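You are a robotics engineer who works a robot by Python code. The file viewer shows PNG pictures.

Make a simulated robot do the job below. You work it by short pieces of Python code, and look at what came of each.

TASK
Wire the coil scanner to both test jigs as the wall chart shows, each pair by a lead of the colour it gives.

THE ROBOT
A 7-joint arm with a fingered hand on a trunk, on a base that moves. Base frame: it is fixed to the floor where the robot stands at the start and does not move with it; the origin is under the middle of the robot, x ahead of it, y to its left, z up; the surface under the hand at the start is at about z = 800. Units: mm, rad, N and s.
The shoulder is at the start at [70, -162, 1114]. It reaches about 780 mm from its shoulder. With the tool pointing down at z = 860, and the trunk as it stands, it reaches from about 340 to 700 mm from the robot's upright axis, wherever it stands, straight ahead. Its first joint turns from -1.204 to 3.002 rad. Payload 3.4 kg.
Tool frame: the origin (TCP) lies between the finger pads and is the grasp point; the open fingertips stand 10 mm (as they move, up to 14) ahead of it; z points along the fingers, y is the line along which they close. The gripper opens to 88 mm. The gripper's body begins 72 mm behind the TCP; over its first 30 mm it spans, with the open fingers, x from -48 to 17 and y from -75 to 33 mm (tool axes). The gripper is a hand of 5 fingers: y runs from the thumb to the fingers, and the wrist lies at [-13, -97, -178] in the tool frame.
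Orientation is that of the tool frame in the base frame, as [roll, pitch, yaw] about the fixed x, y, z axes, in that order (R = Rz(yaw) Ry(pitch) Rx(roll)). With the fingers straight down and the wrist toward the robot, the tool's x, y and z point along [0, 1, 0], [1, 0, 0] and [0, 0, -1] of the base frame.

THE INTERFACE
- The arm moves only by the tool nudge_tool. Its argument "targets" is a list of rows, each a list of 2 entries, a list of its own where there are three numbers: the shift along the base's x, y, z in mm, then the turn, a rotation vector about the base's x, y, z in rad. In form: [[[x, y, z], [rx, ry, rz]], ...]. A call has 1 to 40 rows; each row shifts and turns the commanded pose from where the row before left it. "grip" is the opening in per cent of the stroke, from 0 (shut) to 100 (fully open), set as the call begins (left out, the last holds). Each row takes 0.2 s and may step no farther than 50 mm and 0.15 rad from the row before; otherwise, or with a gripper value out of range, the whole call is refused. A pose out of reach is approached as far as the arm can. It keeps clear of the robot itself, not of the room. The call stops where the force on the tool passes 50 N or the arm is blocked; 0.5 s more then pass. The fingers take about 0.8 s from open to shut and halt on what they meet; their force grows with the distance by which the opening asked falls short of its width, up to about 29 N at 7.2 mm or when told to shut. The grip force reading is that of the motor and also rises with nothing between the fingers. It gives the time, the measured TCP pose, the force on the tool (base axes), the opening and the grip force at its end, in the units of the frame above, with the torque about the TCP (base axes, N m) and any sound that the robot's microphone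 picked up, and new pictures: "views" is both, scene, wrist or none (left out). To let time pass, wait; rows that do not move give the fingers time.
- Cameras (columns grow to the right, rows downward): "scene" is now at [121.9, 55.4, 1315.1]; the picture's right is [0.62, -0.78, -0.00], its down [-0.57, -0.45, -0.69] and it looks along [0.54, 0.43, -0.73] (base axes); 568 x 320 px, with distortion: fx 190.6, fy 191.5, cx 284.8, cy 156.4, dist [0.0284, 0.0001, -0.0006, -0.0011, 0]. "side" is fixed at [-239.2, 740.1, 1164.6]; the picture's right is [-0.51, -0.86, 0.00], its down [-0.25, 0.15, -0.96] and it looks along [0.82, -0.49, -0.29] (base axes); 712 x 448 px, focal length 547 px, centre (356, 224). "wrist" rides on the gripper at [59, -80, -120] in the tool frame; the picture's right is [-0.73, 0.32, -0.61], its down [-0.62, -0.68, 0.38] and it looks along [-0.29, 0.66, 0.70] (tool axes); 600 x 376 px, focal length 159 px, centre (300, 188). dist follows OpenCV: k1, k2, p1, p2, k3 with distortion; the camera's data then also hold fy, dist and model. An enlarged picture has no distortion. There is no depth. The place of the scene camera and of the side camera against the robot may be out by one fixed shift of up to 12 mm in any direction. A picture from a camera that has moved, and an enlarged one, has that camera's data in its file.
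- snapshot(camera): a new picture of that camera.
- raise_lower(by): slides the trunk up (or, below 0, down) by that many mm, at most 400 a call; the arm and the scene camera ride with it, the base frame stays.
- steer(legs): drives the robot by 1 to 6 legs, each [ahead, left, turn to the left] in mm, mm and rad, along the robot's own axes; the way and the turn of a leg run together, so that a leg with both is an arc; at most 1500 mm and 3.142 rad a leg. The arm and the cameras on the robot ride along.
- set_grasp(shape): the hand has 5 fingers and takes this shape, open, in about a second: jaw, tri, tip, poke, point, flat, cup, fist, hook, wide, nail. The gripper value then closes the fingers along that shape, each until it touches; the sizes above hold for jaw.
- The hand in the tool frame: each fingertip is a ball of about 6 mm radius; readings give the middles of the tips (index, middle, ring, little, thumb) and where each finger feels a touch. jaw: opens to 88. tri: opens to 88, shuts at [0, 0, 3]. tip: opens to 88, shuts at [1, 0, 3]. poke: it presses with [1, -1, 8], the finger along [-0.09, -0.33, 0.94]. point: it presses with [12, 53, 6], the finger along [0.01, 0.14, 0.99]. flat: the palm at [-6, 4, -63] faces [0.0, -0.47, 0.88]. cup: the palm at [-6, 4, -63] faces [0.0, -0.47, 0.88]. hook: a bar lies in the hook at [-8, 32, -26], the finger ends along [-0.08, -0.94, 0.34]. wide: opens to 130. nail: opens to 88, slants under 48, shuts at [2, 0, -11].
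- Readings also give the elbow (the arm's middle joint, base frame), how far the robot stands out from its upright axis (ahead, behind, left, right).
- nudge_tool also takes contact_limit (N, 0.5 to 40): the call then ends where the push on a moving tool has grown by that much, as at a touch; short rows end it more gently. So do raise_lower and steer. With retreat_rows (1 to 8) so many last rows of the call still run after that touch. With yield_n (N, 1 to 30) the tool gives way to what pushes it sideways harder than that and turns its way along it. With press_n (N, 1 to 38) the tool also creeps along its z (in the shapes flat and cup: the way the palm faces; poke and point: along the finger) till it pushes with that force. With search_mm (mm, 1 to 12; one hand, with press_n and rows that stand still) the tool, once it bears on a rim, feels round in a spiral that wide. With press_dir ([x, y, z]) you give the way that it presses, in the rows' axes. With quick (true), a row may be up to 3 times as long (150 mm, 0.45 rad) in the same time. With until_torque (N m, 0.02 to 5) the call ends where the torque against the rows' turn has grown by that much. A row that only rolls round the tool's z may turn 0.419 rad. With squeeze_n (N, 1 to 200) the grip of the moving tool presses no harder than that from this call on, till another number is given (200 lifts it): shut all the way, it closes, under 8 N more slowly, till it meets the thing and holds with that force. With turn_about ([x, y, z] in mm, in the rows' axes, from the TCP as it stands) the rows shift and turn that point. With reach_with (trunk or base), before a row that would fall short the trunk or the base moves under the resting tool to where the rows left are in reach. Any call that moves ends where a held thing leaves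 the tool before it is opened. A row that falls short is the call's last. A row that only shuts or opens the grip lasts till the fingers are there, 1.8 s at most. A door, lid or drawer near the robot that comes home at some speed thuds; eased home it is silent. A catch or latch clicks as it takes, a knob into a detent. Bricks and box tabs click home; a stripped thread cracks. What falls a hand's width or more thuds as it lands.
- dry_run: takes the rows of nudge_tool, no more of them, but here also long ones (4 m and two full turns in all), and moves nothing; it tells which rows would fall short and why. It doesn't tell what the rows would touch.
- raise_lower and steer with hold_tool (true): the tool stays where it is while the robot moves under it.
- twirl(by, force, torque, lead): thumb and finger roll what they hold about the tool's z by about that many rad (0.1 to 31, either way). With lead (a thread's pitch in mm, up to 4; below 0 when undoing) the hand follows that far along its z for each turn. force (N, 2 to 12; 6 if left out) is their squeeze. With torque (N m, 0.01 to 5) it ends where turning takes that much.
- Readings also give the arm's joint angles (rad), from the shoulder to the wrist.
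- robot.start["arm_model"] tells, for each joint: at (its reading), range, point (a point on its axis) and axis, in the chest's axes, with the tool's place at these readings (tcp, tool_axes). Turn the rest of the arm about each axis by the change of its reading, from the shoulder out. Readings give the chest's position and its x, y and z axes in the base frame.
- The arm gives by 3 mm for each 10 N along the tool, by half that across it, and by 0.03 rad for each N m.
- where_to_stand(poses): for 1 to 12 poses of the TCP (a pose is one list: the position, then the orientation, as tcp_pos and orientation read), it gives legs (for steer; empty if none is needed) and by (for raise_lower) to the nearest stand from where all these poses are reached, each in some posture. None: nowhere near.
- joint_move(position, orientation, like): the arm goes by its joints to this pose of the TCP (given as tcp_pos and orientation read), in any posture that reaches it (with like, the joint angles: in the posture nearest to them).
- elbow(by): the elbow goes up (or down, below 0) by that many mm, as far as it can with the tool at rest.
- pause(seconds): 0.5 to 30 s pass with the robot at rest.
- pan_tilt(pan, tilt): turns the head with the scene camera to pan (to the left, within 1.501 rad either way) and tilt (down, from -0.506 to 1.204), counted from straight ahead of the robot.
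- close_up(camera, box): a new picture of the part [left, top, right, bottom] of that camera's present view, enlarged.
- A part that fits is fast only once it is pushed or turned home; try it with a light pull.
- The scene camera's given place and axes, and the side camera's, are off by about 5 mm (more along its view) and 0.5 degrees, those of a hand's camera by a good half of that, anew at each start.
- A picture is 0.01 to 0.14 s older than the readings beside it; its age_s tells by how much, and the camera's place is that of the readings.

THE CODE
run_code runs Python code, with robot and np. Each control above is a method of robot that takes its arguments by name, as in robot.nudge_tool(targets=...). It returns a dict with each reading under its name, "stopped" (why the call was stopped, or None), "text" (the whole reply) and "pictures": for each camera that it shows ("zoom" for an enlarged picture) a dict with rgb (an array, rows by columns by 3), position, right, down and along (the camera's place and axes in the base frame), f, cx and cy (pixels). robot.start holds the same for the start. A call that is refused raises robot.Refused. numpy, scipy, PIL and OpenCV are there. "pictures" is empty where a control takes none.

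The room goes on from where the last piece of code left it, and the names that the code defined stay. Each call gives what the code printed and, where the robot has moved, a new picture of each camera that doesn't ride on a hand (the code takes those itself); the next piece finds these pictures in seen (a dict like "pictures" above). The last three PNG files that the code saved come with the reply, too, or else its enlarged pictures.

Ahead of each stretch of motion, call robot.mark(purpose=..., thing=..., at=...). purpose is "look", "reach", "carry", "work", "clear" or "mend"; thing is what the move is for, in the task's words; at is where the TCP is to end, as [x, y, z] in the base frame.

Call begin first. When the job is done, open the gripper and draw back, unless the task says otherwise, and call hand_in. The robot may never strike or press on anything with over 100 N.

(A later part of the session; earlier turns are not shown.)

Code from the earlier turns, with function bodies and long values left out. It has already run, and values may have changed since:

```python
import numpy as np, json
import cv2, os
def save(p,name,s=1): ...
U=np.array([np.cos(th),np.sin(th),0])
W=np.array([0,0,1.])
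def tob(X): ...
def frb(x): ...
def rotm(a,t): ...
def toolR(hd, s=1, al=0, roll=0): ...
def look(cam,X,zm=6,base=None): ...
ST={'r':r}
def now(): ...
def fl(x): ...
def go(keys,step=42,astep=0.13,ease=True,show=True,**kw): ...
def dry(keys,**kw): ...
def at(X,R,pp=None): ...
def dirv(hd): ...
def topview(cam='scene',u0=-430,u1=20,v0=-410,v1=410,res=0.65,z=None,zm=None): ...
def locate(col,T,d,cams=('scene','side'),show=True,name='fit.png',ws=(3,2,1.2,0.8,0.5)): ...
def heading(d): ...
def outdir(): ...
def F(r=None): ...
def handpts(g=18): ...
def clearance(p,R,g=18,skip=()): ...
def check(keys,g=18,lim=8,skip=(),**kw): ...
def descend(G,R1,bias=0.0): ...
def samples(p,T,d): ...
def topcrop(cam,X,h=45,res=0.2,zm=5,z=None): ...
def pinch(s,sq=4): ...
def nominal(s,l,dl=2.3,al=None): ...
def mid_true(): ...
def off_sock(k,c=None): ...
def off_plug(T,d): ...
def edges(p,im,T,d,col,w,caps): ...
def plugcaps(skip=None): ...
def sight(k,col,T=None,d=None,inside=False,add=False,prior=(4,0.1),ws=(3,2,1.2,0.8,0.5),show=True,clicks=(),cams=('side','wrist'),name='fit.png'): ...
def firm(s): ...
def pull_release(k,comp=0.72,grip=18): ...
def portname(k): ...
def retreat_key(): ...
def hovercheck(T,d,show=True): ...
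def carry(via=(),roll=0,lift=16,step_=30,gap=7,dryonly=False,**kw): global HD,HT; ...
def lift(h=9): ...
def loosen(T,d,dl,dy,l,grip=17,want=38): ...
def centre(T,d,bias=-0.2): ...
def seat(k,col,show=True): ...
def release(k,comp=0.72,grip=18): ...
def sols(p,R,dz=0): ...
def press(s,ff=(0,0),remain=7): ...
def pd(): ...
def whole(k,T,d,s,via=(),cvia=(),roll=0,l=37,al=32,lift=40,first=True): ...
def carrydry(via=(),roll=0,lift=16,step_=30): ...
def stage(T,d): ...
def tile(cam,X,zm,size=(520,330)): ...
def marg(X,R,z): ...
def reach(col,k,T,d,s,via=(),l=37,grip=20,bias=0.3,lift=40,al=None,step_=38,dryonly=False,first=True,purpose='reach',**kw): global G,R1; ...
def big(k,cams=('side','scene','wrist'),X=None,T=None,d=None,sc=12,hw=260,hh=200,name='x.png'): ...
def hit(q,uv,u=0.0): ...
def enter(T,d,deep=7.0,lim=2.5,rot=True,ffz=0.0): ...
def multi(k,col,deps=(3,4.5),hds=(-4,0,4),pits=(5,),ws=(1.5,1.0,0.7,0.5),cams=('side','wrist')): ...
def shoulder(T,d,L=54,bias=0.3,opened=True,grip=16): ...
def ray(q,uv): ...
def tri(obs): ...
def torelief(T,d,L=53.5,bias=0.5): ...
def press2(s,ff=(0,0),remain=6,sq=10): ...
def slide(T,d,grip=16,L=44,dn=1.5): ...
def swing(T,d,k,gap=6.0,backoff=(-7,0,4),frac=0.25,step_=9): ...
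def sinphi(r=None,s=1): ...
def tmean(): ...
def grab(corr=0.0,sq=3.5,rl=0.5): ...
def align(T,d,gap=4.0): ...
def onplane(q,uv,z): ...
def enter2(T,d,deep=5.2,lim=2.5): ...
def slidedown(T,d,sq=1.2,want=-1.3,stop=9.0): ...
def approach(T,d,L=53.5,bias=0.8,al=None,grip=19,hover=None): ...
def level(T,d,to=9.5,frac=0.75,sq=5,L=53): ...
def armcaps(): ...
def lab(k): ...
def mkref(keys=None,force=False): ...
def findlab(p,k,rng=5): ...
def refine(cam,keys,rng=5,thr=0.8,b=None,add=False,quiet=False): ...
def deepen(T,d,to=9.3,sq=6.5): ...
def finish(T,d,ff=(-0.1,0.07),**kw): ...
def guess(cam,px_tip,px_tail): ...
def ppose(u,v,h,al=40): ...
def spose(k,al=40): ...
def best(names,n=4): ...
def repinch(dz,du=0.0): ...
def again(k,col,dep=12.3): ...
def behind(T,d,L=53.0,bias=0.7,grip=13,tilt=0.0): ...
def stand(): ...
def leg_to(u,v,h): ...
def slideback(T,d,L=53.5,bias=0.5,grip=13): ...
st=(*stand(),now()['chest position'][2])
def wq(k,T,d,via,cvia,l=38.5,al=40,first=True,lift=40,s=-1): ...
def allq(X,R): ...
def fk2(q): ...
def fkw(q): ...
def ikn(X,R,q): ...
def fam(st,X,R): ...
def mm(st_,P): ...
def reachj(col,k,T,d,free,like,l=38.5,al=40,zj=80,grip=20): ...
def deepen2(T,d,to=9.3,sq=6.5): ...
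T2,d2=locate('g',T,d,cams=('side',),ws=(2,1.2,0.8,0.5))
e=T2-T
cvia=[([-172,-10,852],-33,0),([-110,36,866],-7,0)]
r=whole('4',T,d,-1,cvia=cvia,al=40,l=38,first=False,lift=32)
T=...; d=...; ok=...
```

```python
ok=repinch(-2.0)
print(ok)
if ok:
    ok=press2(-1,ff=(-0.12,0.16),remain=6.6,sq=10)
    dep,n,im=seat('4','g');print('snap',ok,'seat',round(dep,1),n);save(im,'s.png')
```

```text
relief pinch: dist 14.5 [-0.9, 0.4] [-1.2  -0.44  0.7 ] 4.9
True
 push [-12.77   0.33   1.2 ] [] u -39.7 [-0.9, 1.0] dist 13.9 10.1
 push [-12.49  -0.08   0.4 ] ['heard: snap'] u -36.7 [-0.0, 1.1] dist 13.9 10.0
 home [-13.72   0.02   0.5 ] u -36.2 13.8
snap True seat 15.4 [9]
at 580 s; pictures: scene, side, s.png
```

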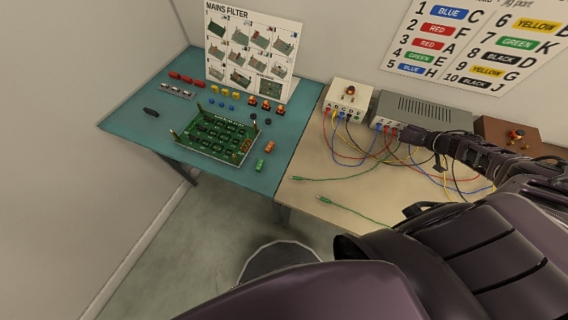

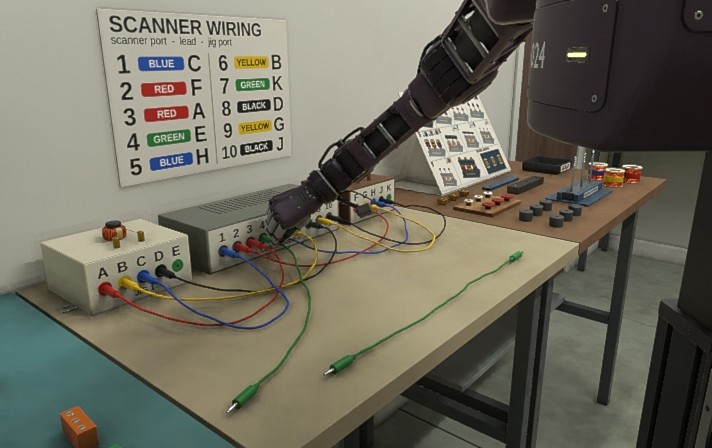

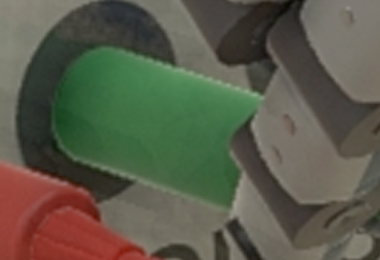

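```python
release('4',comp=0.75,grip=11)
a_,b_=guess('side',(227,413),(259,385));d=(a_-b_)/np.linalg.norm(a_-b_);print(tob(a_),tob(b_))
T,d=locate('g',a_,d,cams=('side','scene'),ws=(6,4,3,2,1.2,0.8,0.5))
print(tob(T),heading(d))
im=topview('side',u0=-420,res=0.7,zm=2);save(im,'t.png')
g_=tob(T-d*38.5);print(fam((*st[:3],1257),*ppose(g_[0],g_[1],heading(d))),now()['joint angles'])
```

```text
open 11.5 [-0.29 -0.54 -0.1 ]
[-339.45  387.77  806.55] [-325.88  333.46  806.55]
fit tip [-339.32  387.91  806.55] hd 105.2 pitch 0.0 n [60, 59] med res 0.07 sd [0.08 0.11 0.  ]
[-339.32  387.91  806.55] 105.17915212069761
{'up+': (np.float64(0.49), array([ 1.12,  0.93, -2.04,  1.42, -0.54,  0.92, -0.03])), 'up-': (np.float64(0.15), array([ 0.51,  0.92, -1.06,  1.42,  2.01, -1.24, -2.85]))} [-0.194, 1.25, -0.426, 0.929, -0.089, 0.595, 0.332]
at 582 s; pictures: scene, side, fit.png, t.png
```

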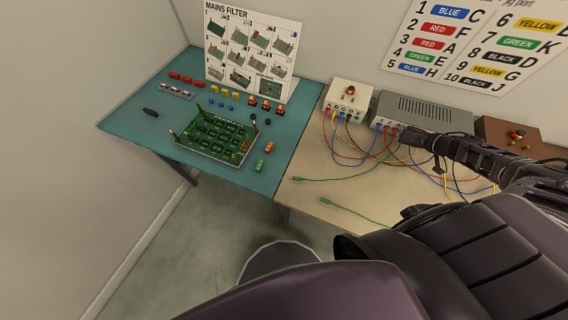

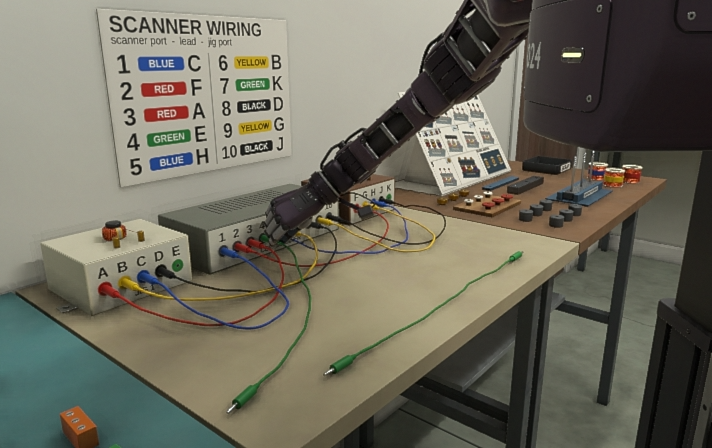

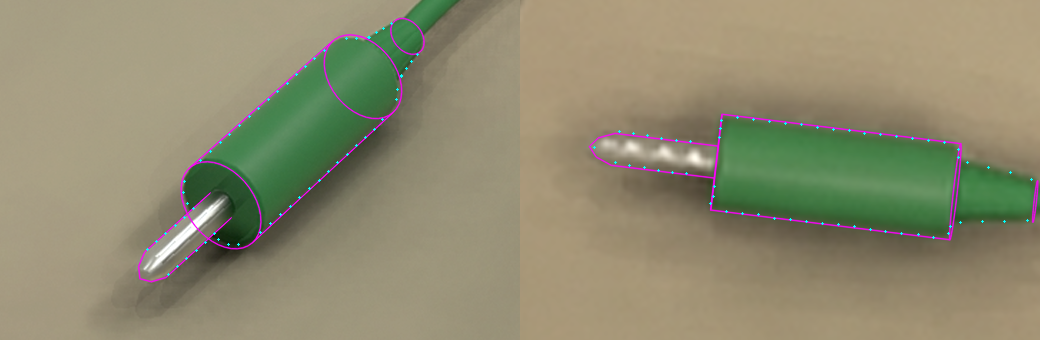

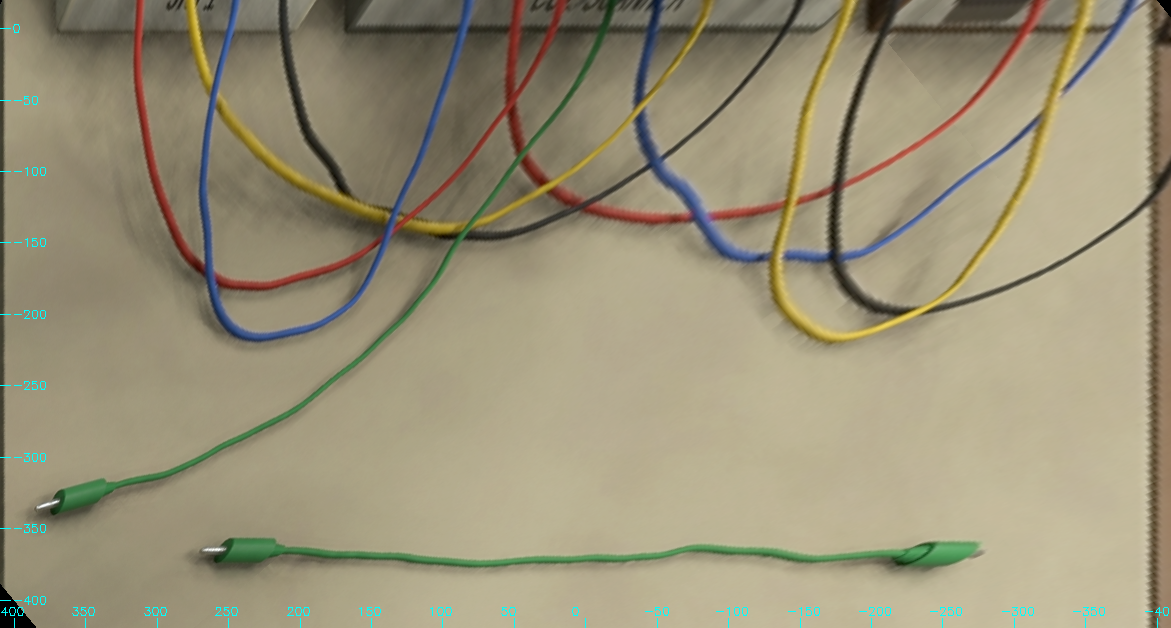

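```python
cvia=[([-268,345,846],86,0),([-188,305,862],52,0),([-112,240,868],11,0)]
for via in ([([-160,130,897],30,-1)],[([-140,110,897],10,-1),([-260,270,885],75,-1)]):
    r=whole('E',T,d,-1,via=via,cvia=cvia,al=40,l=38.5)
    if r['text'].startswith('every'):
        reach('g','E',T,d,-1,via=via,step_=45,al=40,l=38.5,first=True)
        c=hovercheck(T,d);print(c);print(carrydry(via=cvia,step_=26,lift=1));break
```

```text
whole: 10 rows; every row is in reach
clear: {'plug5': (4.5, 'thumb', 0.02), 'plug4': (5.5, 'thumb', 0.02), 'plug3': (5.2, 'index', 0.02)} | every row is in reach
go 16 rows; err [0.74 0.52 0.45] [ 0.37 -0.29  0.33] F [-0.92  0.1  -0.5 ] gap 18.0 0.0 q [ 0.46  0.94 -0.98  1.49 -1.17  1.26  0.34] cz 1255.9 stop None
hover: wrist-vs-fixed lateral -2.2 along 0.7, hd diff -0.1 n [34]; tips lateral off -0.6, height 14.0
-1.0
carry+push: 21 every row is in reach
True
at 586 s; pictures: scene, side, h.png
```

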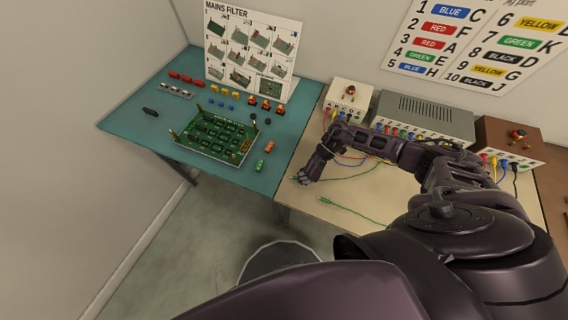

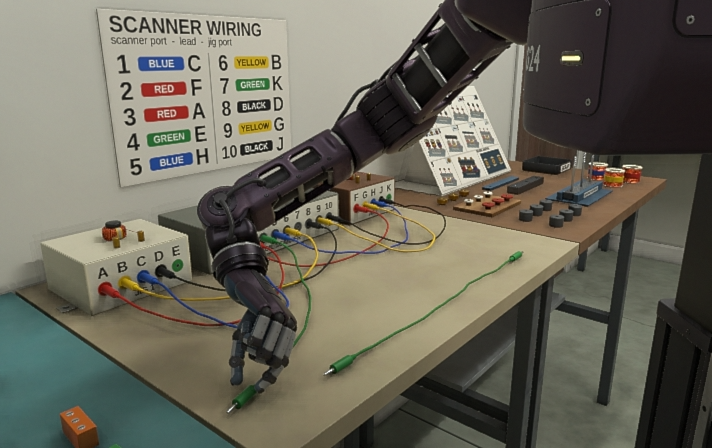

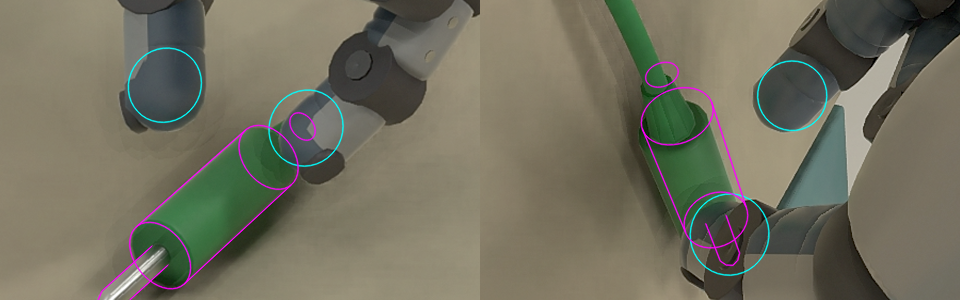

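```python
ok=grab(-0.7,sq=4)
print('grab',ok,now()['joint angles'])
if ok and carrydry(via=cvia,step_=26,lift=13):
    T,d=carry(via=cvia,lift=13,step_=26)
    if T is not None:
        T,d,ok=enter2(T,d,deep=7.5,lim=3.5)
        print('enter',ok,tob(T))
```

```text
touch down: heights [0.7, 1.3] F [ 0.19 -0.06  1.3 ] [[1.9, 16.3, 10.1], None, None, None, None] stop
pinch dist 21.0 gap 3.7 gf 3.0 below [2.1, 1.7] F [-0.26 -0.76  2.7 ] [ 0.2 10.4  4. ] [ -0.1 -10.6   3.1]
grab True [0.496, 0.935, -1.058, 1.452, -1.141, 1.218, 0.29]
carry+push: 21 every row is in reach
clear: {} | every row is in reach
go 17 rows; err [-1.17 -1.78 -0.93] [-0.03  0.12  0.32] F [ 0.22  0.35 -0.6 ] gap 5.9 2.8 q [ 0.39  1.24 -1.03  1.35 -0.48  0.04  0.86] cz 1257.0 stop None
held: gap 5.9 [0.0, 1.4]
wrist marks  corr [0. 0. 0.] res None
sight E: depth -10.22 dv -0.35 dz 0.54 hd -0.1 pitch 1.7 n [21, 24] res 0.07 sd [0.94 0.81 0.56] corr [-0.09 -0.68  0.17] | tips to plug axis (out,y,l) (1.32, 2.12, 36.2)
enter: depth by arm 6.2 F [-2.37 -0.46  0.5 ] 2.9 [-0.3, 0.9] 20.4 stopped in row 6: the force on the tool  t 595.2
wrist marks  corr [0. 0. 0.] res None
sight E: depth 6.44 dv 0.04 dz 0.18 hd 0.1 pitch 3.1 n [20, 23] res 0.10 sd [0.71 0.18 0.18] corr [-1.2  -0.97 -0.4 ] | tips to plug axis (out,y,l) (0.33, 2.26, 37.6)
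enter True [  6.44 225.04 836.93]
at 595 s; pictures: scene, side, fit.png
```

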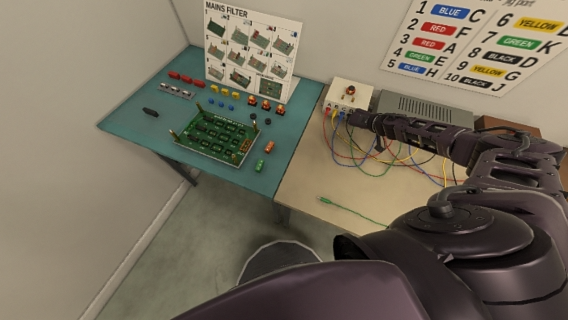

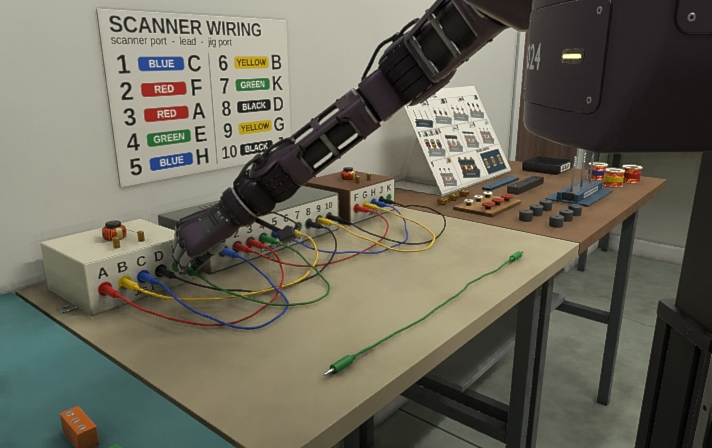

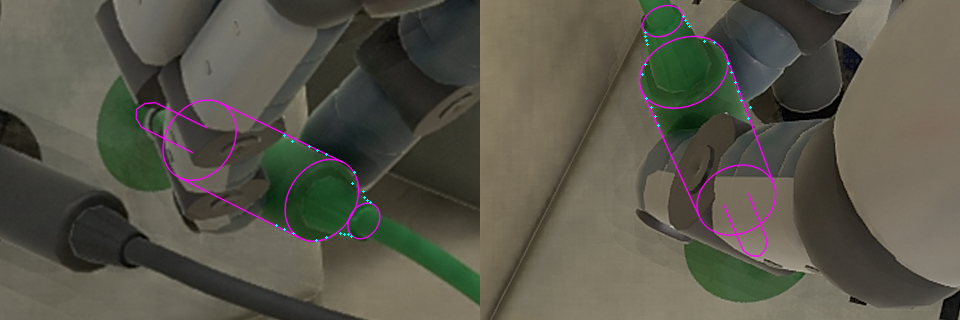

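```python
T,d,ok=deepen2(T,d,sq=6.2)
print(ok,tob(T))
if ok: T,d,ok=finish(T,d)
```

```text
deepen: up 0.8 side -0.1 F [-1.99  0.68 -0.7 ] dist 19.5 6.1 [0.0, 1.2]
wrist marks  corr [0. 0. 0.] res None
sight E: depth 9.45 dv -0.17 dz 0.21 hd -1.5 pitch 1.8 n [23, 22] res 0.07 sd [0.64 0.2  0.19] corr [ 0.38 -0.51  0.83] | tips to plug axis (out,y,l) (2.91, 0.53, 35.7)
True [  9.45 224.83 836.96]
wrist marks  corr [0. 0. 0.] res None
sight E: depth 9.66 dv 0.14 dz 0.48 hd 0.8 pitch 3.4 n [10, 12] res 0.10 sd [0.88 0.23 0.24] corr [ 0.7  -0.05  0.29] | tips to plug axis (out,y,l) (2.73, -0.08, 53.2)
to socket axis 0.1 0.6 trim [ 0.1   0.11 -0.86]
relief pinch: dist 12.8 [1.0, 2.9] [-0.47  0.79  0.7 ] 5.3
 push [-11.83   0.32   2.6 ] [] u -39.0 [1.3, 2.7] dist 12.3 4.8
 push [-17.07   0.73   3.2 ] [] u -38.8 [1.7, 3.2] dist 10.1 4.9
 push [-19.94   1.6    3.5 ] [] u -39.0 [2.5, 1.7] dist 10.7 5.2
snap False seat 15.5 [6]
at 601 s; pictures: scene, side, fit.png, s.png
```

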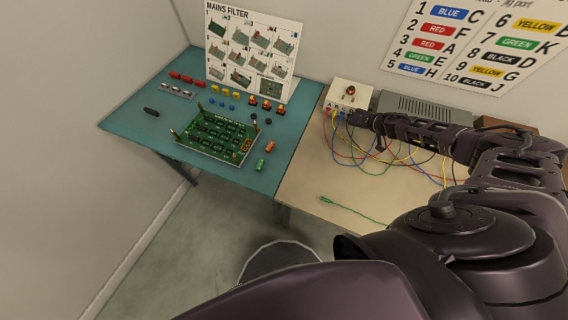

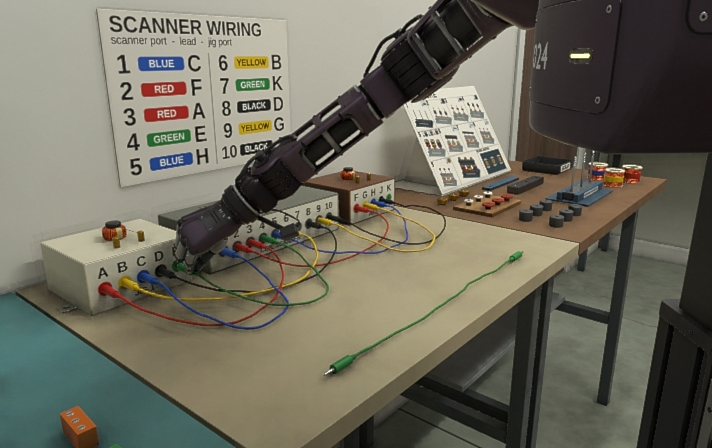

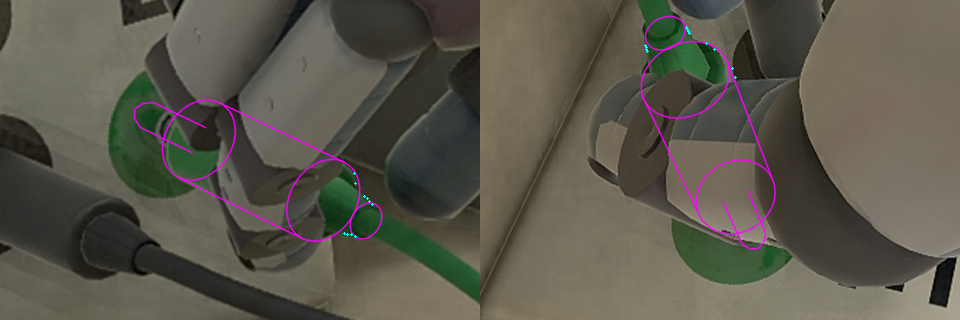

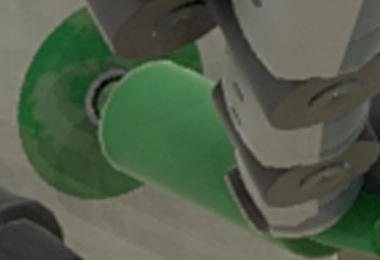

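```python
T,d,ok=again('E','g')
print(ok,tob(T))
```

```text
[ 0.6 -0.1 -0.2] 20.8 [-45.12 224.62 836.56]
wrist marks  corr [0. 0. 0.] res None
sight E: depth 11.12 dv 0.14 dz 0.22 hd 0.9 pitch 1.4 n [7, 6] res 0.04 sd [0.8  0.25 0.23] corr [-0.09  0.1  -0.06] | tips to plug axis (out,y,l) (0.59, -0.7, 55.6)
-0.5660069227662349 0.0818438628662306
trim [ 1.47 -0.19 -0.46]
relief pinch: dist 14.3 [0.8, 0.1] [-1.55 -0.53  0.4 ] 5.3
True [ 11.12 225.14 836.97]
at 605 s; pictures: scene, side, fit.png
```

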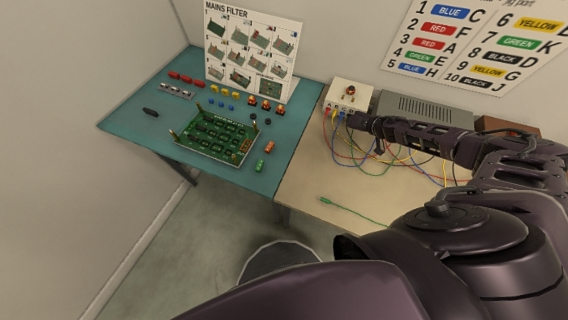

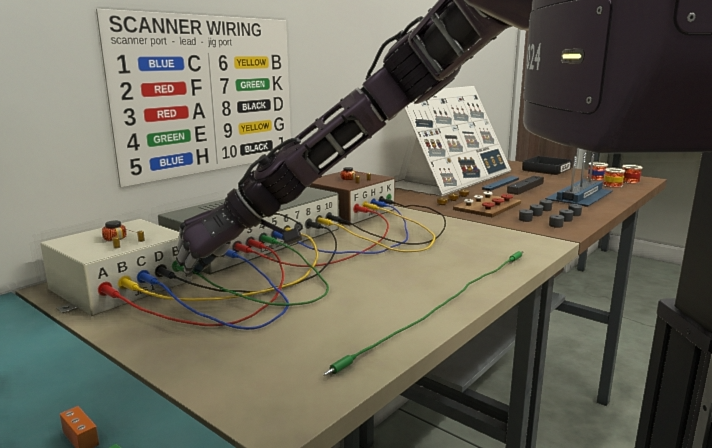

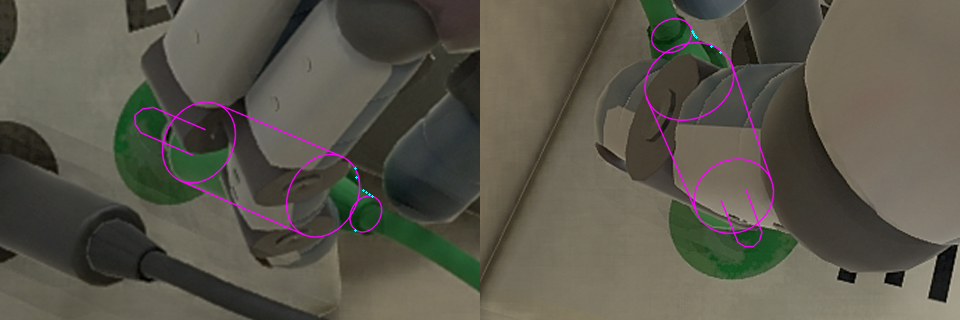

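```python
robot.mark(purpose='work',thing=ST['thing'],at=fl(np.array(now()['tcp_pos'])+U*6))
ok=press2(-1,ff=(-0.1,0.03),remain=4.8,sq=10)
dep,n,im=seat('E','g');print('snap',ok,'seat',round(dep,1),n);save(im,'s.png')
```

```text
push [-10.24   0.95   1.6 ] [] u -40.3 [-0.9, 2.8] dist 14.7 9.9
 push [-14.41   1.1    2.3 ] [] u -37.0 [-0.1, 2.4] dist 14.2 9.8
 push [-11.86   0.23   1.8 ] ['heard: snap'] u -31.0 [0.2, 2.5] dist 14.2 10.1
 home [-15.55   1.48   2.2 ] u -33.2 12.7
snap True seat 15.5 [5]
at 608 s; pictures: scene, side, s.png
```

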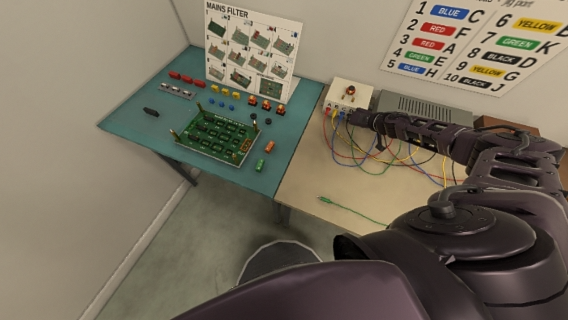

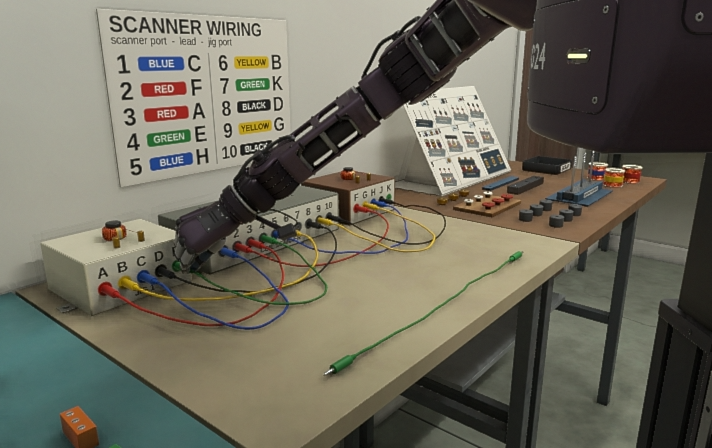

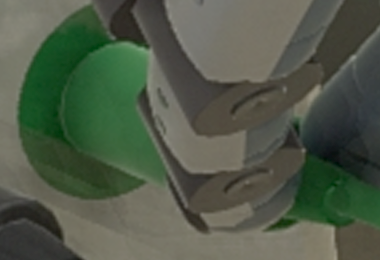

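```python
release('E',comp=0.75,grip=11)
TL,dL=locate('g',frb([-368,273,0]),dirv(90),cams=('side','scene'),ws=(4,3,2,1.2,0.8,0.5),name='fitL.png')
TR,dR=locate('g',frb([-371,-269,0]),dirv(-90),cams=('side',),ws=(6,4,3,2,1.2,0.8,0.5),name='fitR.png')
gR=tob(TR-dR*38.5)
PL=[('R',ppose(gR[0],gR[1],heading(dR))),('mid',ppose(-200,-330,-35)),('K',spose('K')),('L',ppose(-315,-20,110)),('7',spose('7'))]
best_=[]
for u_ in (-585,-620,-660,-700):
  for v_ in (-60,-20,20,55,100,150):
    if min(np.hypot(u_+410,v_-390),np.hypot(u_+410,v_+390))<320: continue
    for h_ in (0,20,40,60):
      for z in (1200,1255,1310):
        ms=[mm((u_,v_,h_,z),P) for n,P in PL]
        best_.append((min(max(m) for m in ms),u_,v_,h_,z,*[max(m) for m in ms]))
[print(np.round(b,2)) for b in sorted(best_,key=lambda b:-b[0])[:14]]
print(stand(),now()['joint angles'],now()['stands out'])
```

```text
open 12.1 [-0.54 -0.03 -0.2 ]
fit tip [-368.67  273.28  806.55] hd 90.0 pitch 0.0 n [61, 59] med res 0.06 sd [0.05 0.1  0.  ]
fit tip [-371.03 -268.91  806.55] hd -89.9 pitch 0.0 n [62] med res 0.06 sd [0.11 0.23 0.  ]
[   0.25 -585.     20.      0.   1255.      0.25    0.73    0.39    0.34    0.88]
[   0.2  -585.    -20.      0.   1310.      0.2     0.86    0.24    0.32    0.87]
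[   0.19 -620.     20.     20.   1255.      0.19    0.7     0.25    0.41    1.01]
[   0.14 -585.     20.     20.   1255.      0.14    0.56    0.56    0.45    0.85]
[   0.11 -585.    -20.     20.   1310.      0.11    0.68    0.48    0.51    1.05]
[   0.11 -585.     55.     20.   1255.      0.11    0.57    0.25    0.43    0.88]
[   0.08 -585.    -20.      0.   1255.      0.08    0.64    0.63    0.37    0.88]
[   0.07 -620.    -20.     20.   1310.      0.11    0.81    0.07    0.43    1.  ]
[   0.07 -620.     20.      0.   1200.      0.07    0.63    0.37    0.3     0.81]
[   0.07 -620.     55.     20.   1200.      0.07    0.72    0.28    0.32    0.86]
[   0.06 -585.     20.      0.   1200.      0.06    0.54    0.64    0.35    0.81]
[   0.06 -585.     55.      0.   1200.      0.06    0.64    0.44    0.33    0.85]
[   0.06 -620.    -20.      0.   1255.      0.06    0.72    0.31    0.29    0.89]
[   0.05 -620.     20.     20.   1200.      0.05    0.6     0.54    0.37    0.84]
(np.float64(-710.4170893039174), np.float64(235.23006199427527), np.float64(42.53563123448586)) [0.442, 1.222, -1.063, 1.286, -0.475, 0.075, 0.855] [512.0, 261.0, 261.0, 526.0]
at 610 s; pictures: scene, side, fitL.png, fitR.png
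```

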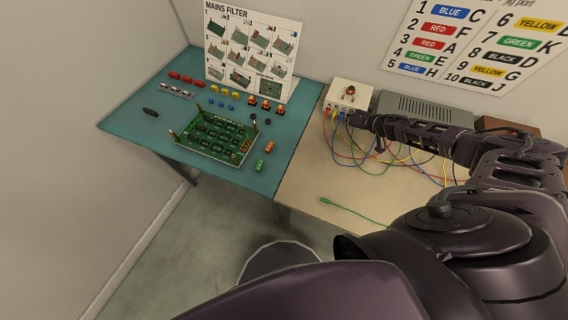

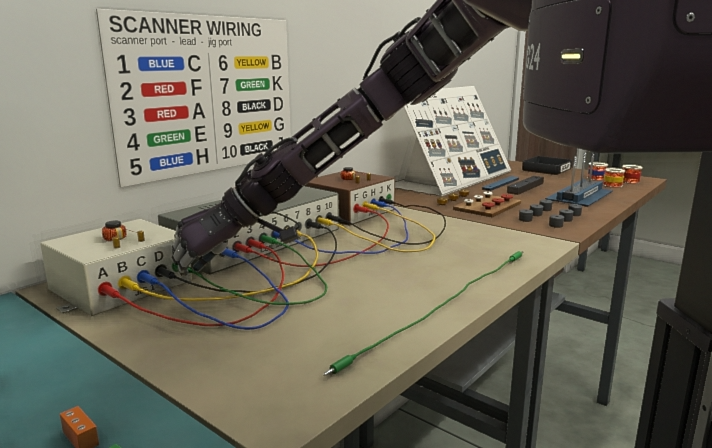

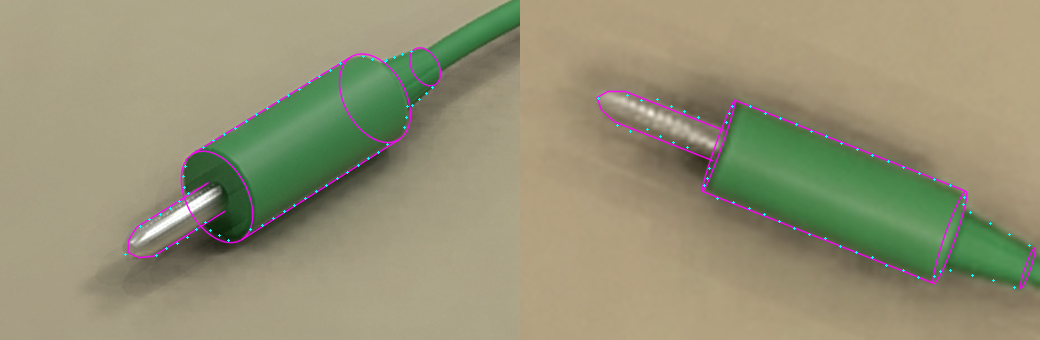

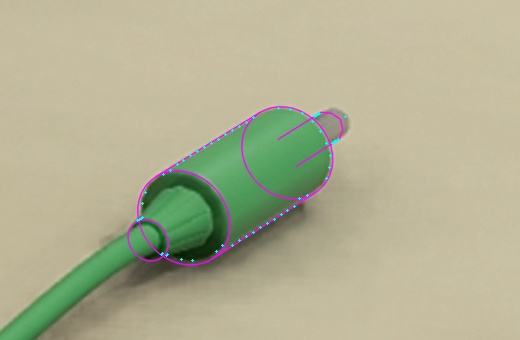

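```python
best_=[]
for u_ in (-585,-605,-625):
  for v_ in (-10,10,30,50):
    for h_ in (-20,-10,0,10):
      for z in (1235,1257,1280):
        ms=[mm((u_,v_,h_,z),P) for n,P in PL]
        best_.append((min(max(m) for m in ms),u_,v_,h_,z,*[max(m) for m in ms]))
bs=sorted(best_,key=lambda b:-b[0])
[print(np.round(b,2)) for b in bs[:10]]
for n,P in PL: print(n,fam(bs[0][1:5],*P))
```

```text
[   0.28 -585.     30.      0.   1257.      0.28    0.76    0.29    0.34    0.89]
[   0.27 -585.     10.      0.   1280.      0.28    0.8     0.27    0.34    0.92]
[   0.25 -585.     30.     10.   1280.      0.27    0.84    0.25    0.42    0.98]
[   0.23 -585.     10.      0.   1257.      0.23    0.71    0.45    0.34    0.89]
[   0.23 -585.     30.     10.   1257.      0.23    0.75    0.43    0.4     0.96]
[   0.23 -585.     50.     10.   1257.      0.23    0.81    0.24    0.37    0.96]
[   0.21 -585.     10.     10.   1280.      0.21    0.78    0.43    0.43    0.97]
[   0.21 -605.     10.      0.   1257.      0.21    0.76    0.22    0.33    0.89]
[   0.21 -605.     30.      0.   1235.      0.21    0.73    0.21    0.31    0.88]
[   0.21 -605.     30.     10.   1257.      0.21    0.79    0.22    0.37    0.96]
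R {'up+': (np.float64(0.28), array([-0.76,  0.35, -0.28,  2.22,  2.27,  1.13, -2.65])), 'up-': (np.float64(0.28), array([-0.76,  0.35, -0.28,  2.22, -0.87, -1.13,  0.49]))}
mid {'up+': (np.float64(0.76), array([ 0.55,  1.34, -1.61,  1.75,  2.02,  0.42, -1.67])), 'up-': (np.float64(0.76), array([ 0.55,  1.34, -1.61,  1.75, -1.12, -0.42,  1.47]))}
K {'up+': (np.float64(0.29), array([ 1.16,  0.81, -2.27,  0.59,  0.41,  0.96,  0.09])), 'up-': (np.float64(0.29), array([ 0.8 ,  0.83, -1.07,  0.59,  2.44, -1.  , -2.7 ]))}
L {'up+': (np.float64(0.34), array([ 1.2 ,  0.5 , -2.17,  1.55, -0.89,  1.08,  0.03])), 'up-': (np.float64(0.06), array([ 1.38,  0.35, -2.51,  1.55,  2.61, -0.91,  2.94]))}
7 {'up+': (np.float64(0.83), array([ 0.89,  0.67, -1.46,  1.43, -1.98,  0.28,  2.08])), 'up-': (np.float64(0.89), array([ 0.96,  0.67, -1.58,  1.43,  1.13, -0.22, -0.96]))}
at 610 s; pictures: none, as the robot has not moved
```

```python
goal=(-587,28,3.0)
keys=[retreat_key(),at(frb([-150,215,900]),toolR(-10,-1,40,0)),at(frb([-275,215,915]),toolR(-35,-1,40,0))]
check(keys,g=15,lim=6,step=45,astep=0.14)
leg=leg_to(*goal);print(leg)
u0_,v0_,h0_=stand();ph,Rh=keys[-1];b0=frb([u0_,v0_,0]);okk=True
for t in np.linspace(0,1,6):
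    a=leg[2]*t;Vm=np.array([[np.sin(a),-(1-np.cos(a))],[1-np.cos(a),np.sin(a)]])/leg[2]
    D=Vm@np.array(leg[:2]);hh=np.radians(h0_);bu=np.array([u0_,v0_])+np.array([[np.cos(hh),-np.sin(hh)],[np.sin(hh),np.cos(hh)]])@D
    Q_=rotm(W,a);p_=frb([*bu,0])+Q_@(ph-b0);cl=min(v[0] for v in clearance(p_,Q_@Rh,20).values())
    dl=min(np.hypot(bu[0]+410,bu[1]-390),np.hypot(bu[0]+410,bu[1]+390));print(bu.round(),tob(p_).round(),cl,round(dl));okk&=cl>60 and dl>305
if okk and dry(keys,step=45,astep=0.14).startswith('every'):
    robot.mark(purpose='reach',thing='green lead, plug for jig port K',at=fl(ppose(gR[0],gR[1],heading(dR))[0]))
    go(keys,step=45,astep=0.14,grip=20)
    print('elbow',tob(now()['elbow']))
    r=robot.steer(legs=[leg]);ST['r']=r;print(r['stopped'],stand(),tob(r['tcp_pos']),r['joint angles'],tob(r['elbow']),r['chest position'])
```

```text
clear: {} | every row is in reach
[34.27898437531217, -243.65006352188655, -0.6900269368960886]
[-710.  235.] [-277.  216.  917.] 99.0 338
[-675.  201.] [-248.  123.  917.] 99.0 325
[-644.  163.] [-232.   26.  917.] 99.0 326
[-619.  121.] [-229.  -71.  917.] 99.0 341
[-600.   76.] [-240. -168.  917.] 99.0 367
[-587.   28.] [-265. -263.  917.] 99.0 403
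go 8 rows; err [ 1.81 -2.4  -1.7 ] [ 0.1  -0.06  0.31] F [-0.29 -0.22 -0.4 ] gap 17.6 0.1 q [-0.61  0.59  0.02  2.5  -0.24 -1.24  0.04] cz 1255.9 stop None
elbow [-524.55  -42.34 1032.3 ]
None (np.float64(-583.0886153708303), np.float64(32.47380506031228), np.float64(4.204754740233788)) [-260.65 -257.51  916.  ] [-0.609, 0.59, 0.023, 2.505, -0.246, -1.241, 0.042] [-612.11 -306.2  1029.4 ] [129.2, 188.6, 1255.9]
at 617 s; pictures: scene, side
```

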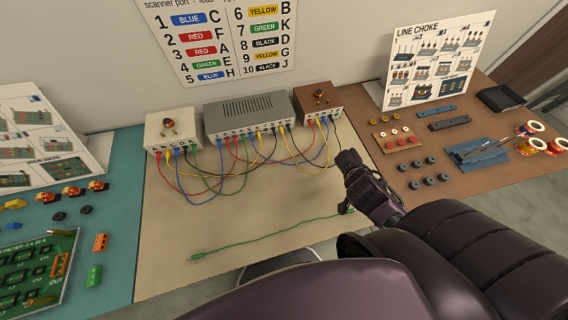

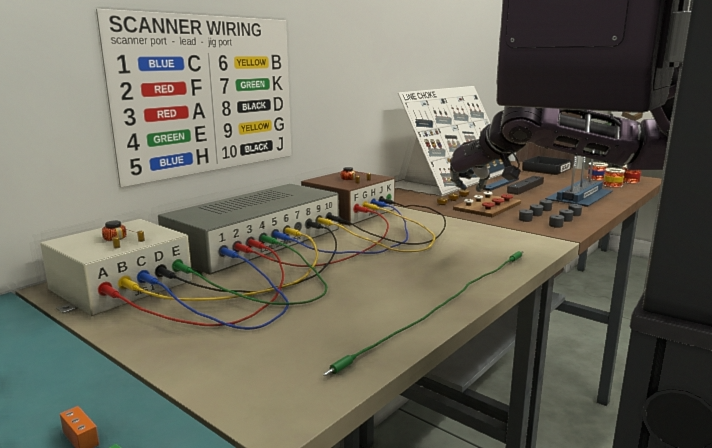

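```python
T,d=locate('g',TR,dR,cams=('side','wrist'),ws=(4,3,2,1.2,0.8,0.5))
print(tob(T),tob(TR))
p1=look('scene',frb([-110,-300,820]),4);p2=look('side',frb([-110,-300,820]),5)
save(np.hstack([cv2.resize(p1['rgb'],(795,448)),p2['rgb']]),'a.png')
T,d=TR,dR
for cvia in ([([-320,-278,846],-70,0),([-222,-335,866],-35,0),([-115,-349,872],-6,0)],[([-310,-270,846],-75,0),([-215,-330,866],-45,0),([-115,-349,872],-10,0)]):
    r=whole('K',T,d,-1,cvia=cvia,al=40,l=38.5,first=False)
```

```text
fit tip [-371.36 -268.53  806.55] hd -90.1 pitch 0.0 n [62, 48] med res 0.15 sd [0.06 0.11 0.  ]
[-371.36 -268.53  806.55] [-371.03 -268.91  806.55]
whole: 8 rows; every row is in reach
whole: 8 rows; every row is in reach
at 617 s; pictures: scene, side, fit.png, a.png
```

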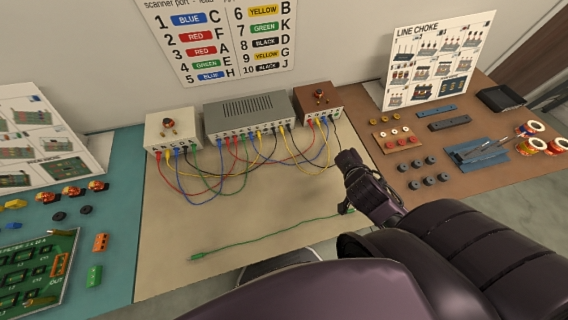

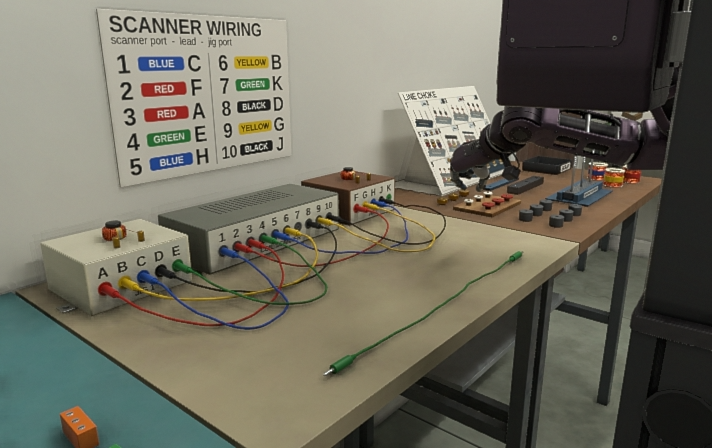

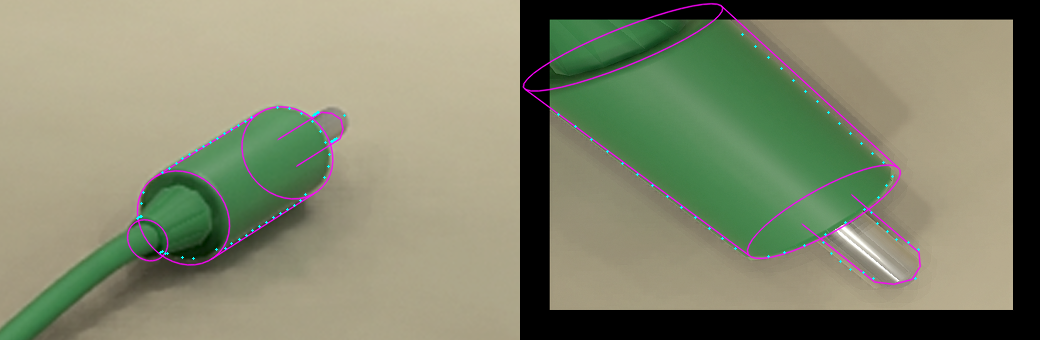

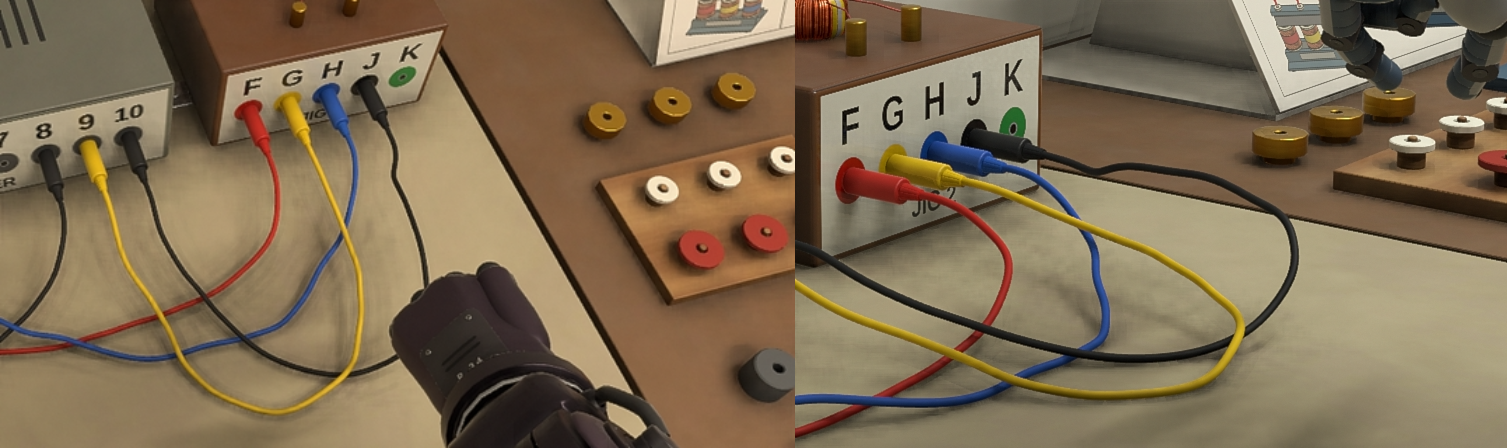

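```python
cvia=[([-320,-278,846],-70,0),([-222,-335,868],-35,0),([-115,-349,872],-6,0)]
reach('g','K',T,d,-1,step_=40,al=40,l=38.5,first=False,lift=45)
c=hovercheck(T,d);print(c);print(carrydry(via=cvia,step_=26,lift=1))
```

```text
clear: {} | every row is in reach
go 5 rows; err [-1.38 -1.59 -0.55] [ 0.12  0.03 -0.1 ] F [-0.06 -0.19 -1.  ] gap 17.6 0.1 q [-0.85  0.21 -0.13  2.28 -0.86 -1.04  0.4 ] cz 1256.0 stop None
hover: wrist-vs-fixed lateral -0.2 along -0.1, hd diff -0.7 n [37]; tips lateral off -2.0, height 13.0
-0.08971365696655242
carry+push: 20 every row is in reach
True
at 618 s; pictures: scene, side, h.png
```

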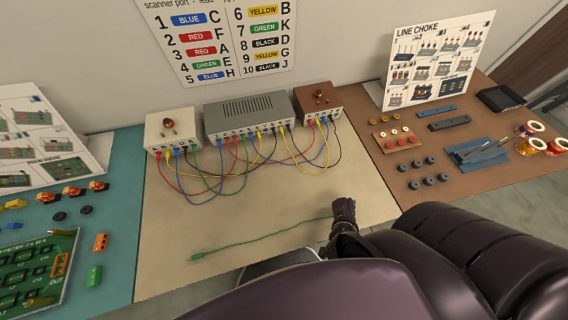

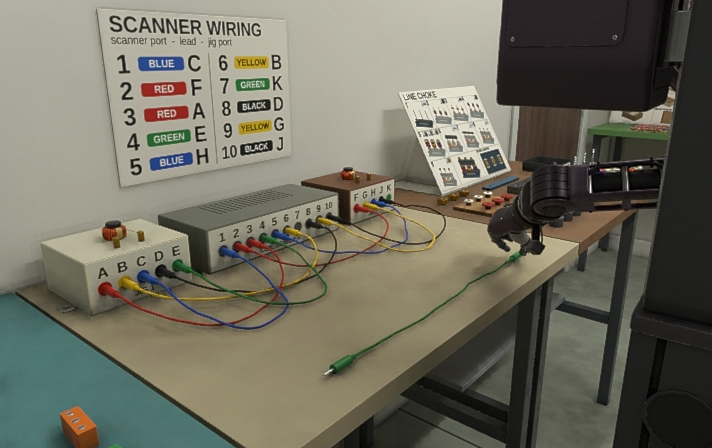

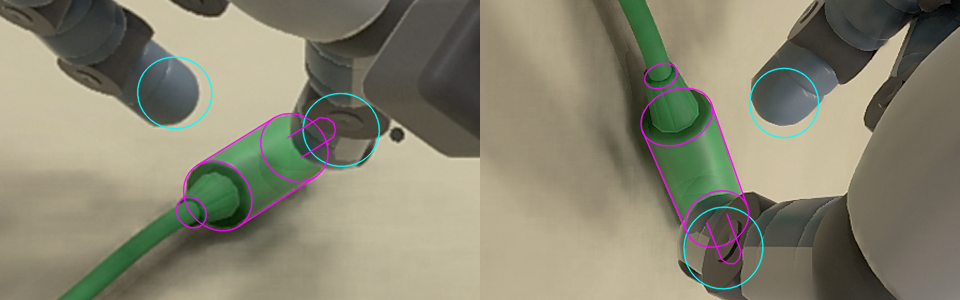

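```python
ok=grab(c,sq=4)
print('grab',ok,now()['joint angles'])
if ok and carrydry(via=cvia,step_=26,lift=13):
    T,d=carry(via=cvia,lift=13,step_=26)
    if T is not None:
        T,d,ok=enter2(T,d,deep=7.5,lim=3.5)
        print('enter',ok,tob(T))
```

```text
touch down: heights [0.5, 2.0] F [ 0.09 -0.35 -0.6 ] [None, None, None, None, [3.8, -17.7, 9.8]] stop
pinch dist 21.1 gap 4.4 gf 4.6 below [4.1, 1.1] F [-0.12  1.2   2.1 ] [ 0.  11.5  3.6] [ 0.2 -9.6  2.2]
grab True [-0.833, 0.202, -0.133, 2.236, -0.867, -1.014, 0.415]
carry+push: 20 every row is in reach
clear: {} | every row is in reach
go 17 rows; err [-1.02  0.79 -1.23] [-0.46 -0.17 -0.16] F [ 0.5  -0.38 -0.6 ] gap 5.6 2.9 q [ 0.5   0.98 -0.72  0.86 -0.87  0.93  0.55] cz 1256.5 stop None
held: gap 5.6 [-0.2, 2.2]
wrist marks  corr [0. 0. 0.] res None
sight K: depth -7.59 dv -0.94 dz 0.14 hd -2.2 pitch 3.4 n [37, 21] res 0.10 sd [0.53 0.81 0.29] corr [-0.02 -0.1   0.04] | tips to plug axis (out,y,l) (2.45, 0.04, 38.6)
enter: depth by arm 6.2 F [-3.13 -0.2   0.5 ] 3.2 [0.7, 2.0] 19.5  t 627.3
wrist marks  corr [0. 0. 0.] res None
sight K: depth 4.33 dv 0.01 dz 0.20 hd 0.9 pitch 4.4 n [28, 22] res 0.10 sd [0.25 0.18 0.16] corr [-0.62  0.17  1.3 ] | tips to plug axis (out,y,l) (3.47, 0.19, 37.3)
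enter True [   4.33 -344.99  836.95]
at 627 s; pictures: scene, side, fit.png
```

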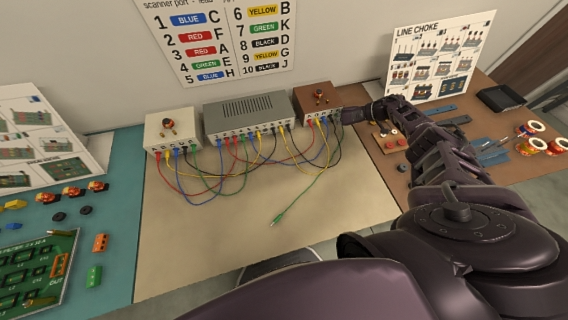

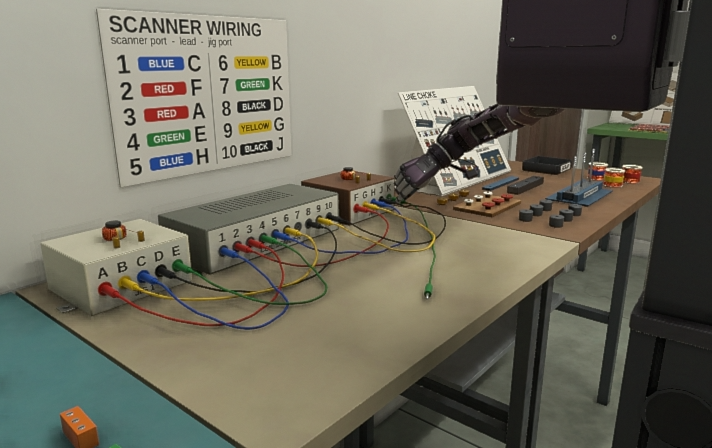

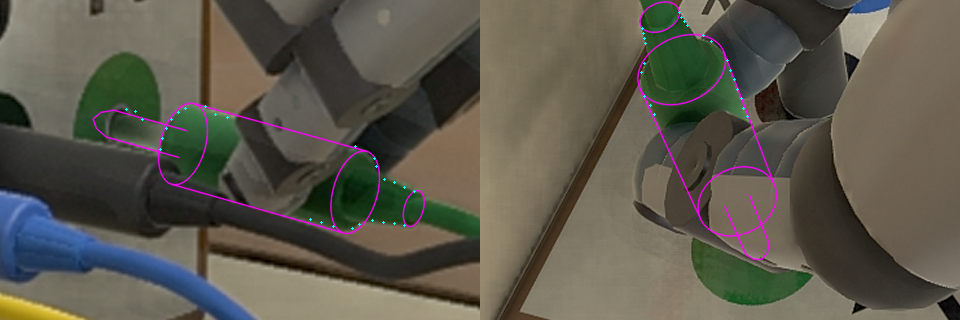

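```python
T,d,ok=deepen2(T,d,sq=6.0)
print(ok,tob(T))
```

```text
deepen: up 1.7 side 0.2 F [-4.33 -0.01  0.4 ] dist 19.2 6.1 [-0.4, 0.8]
wrist marks  corr [0. 0. 0.] res None
sight K: depth 9.26 dv 0.23 dz 0.21 hd 1.8 pitch 1.5 n [21, 20] res 0.12 sd [0.34 0.2  0.2 ] corr [ 0.12 -0.27  0.35] | tips to plug axis (out,y,l) (2.59, -0.02, 36.6)
True [   9.26 -344.77  836.96]
at 628 s; pictures: scene, side, fit.png
```

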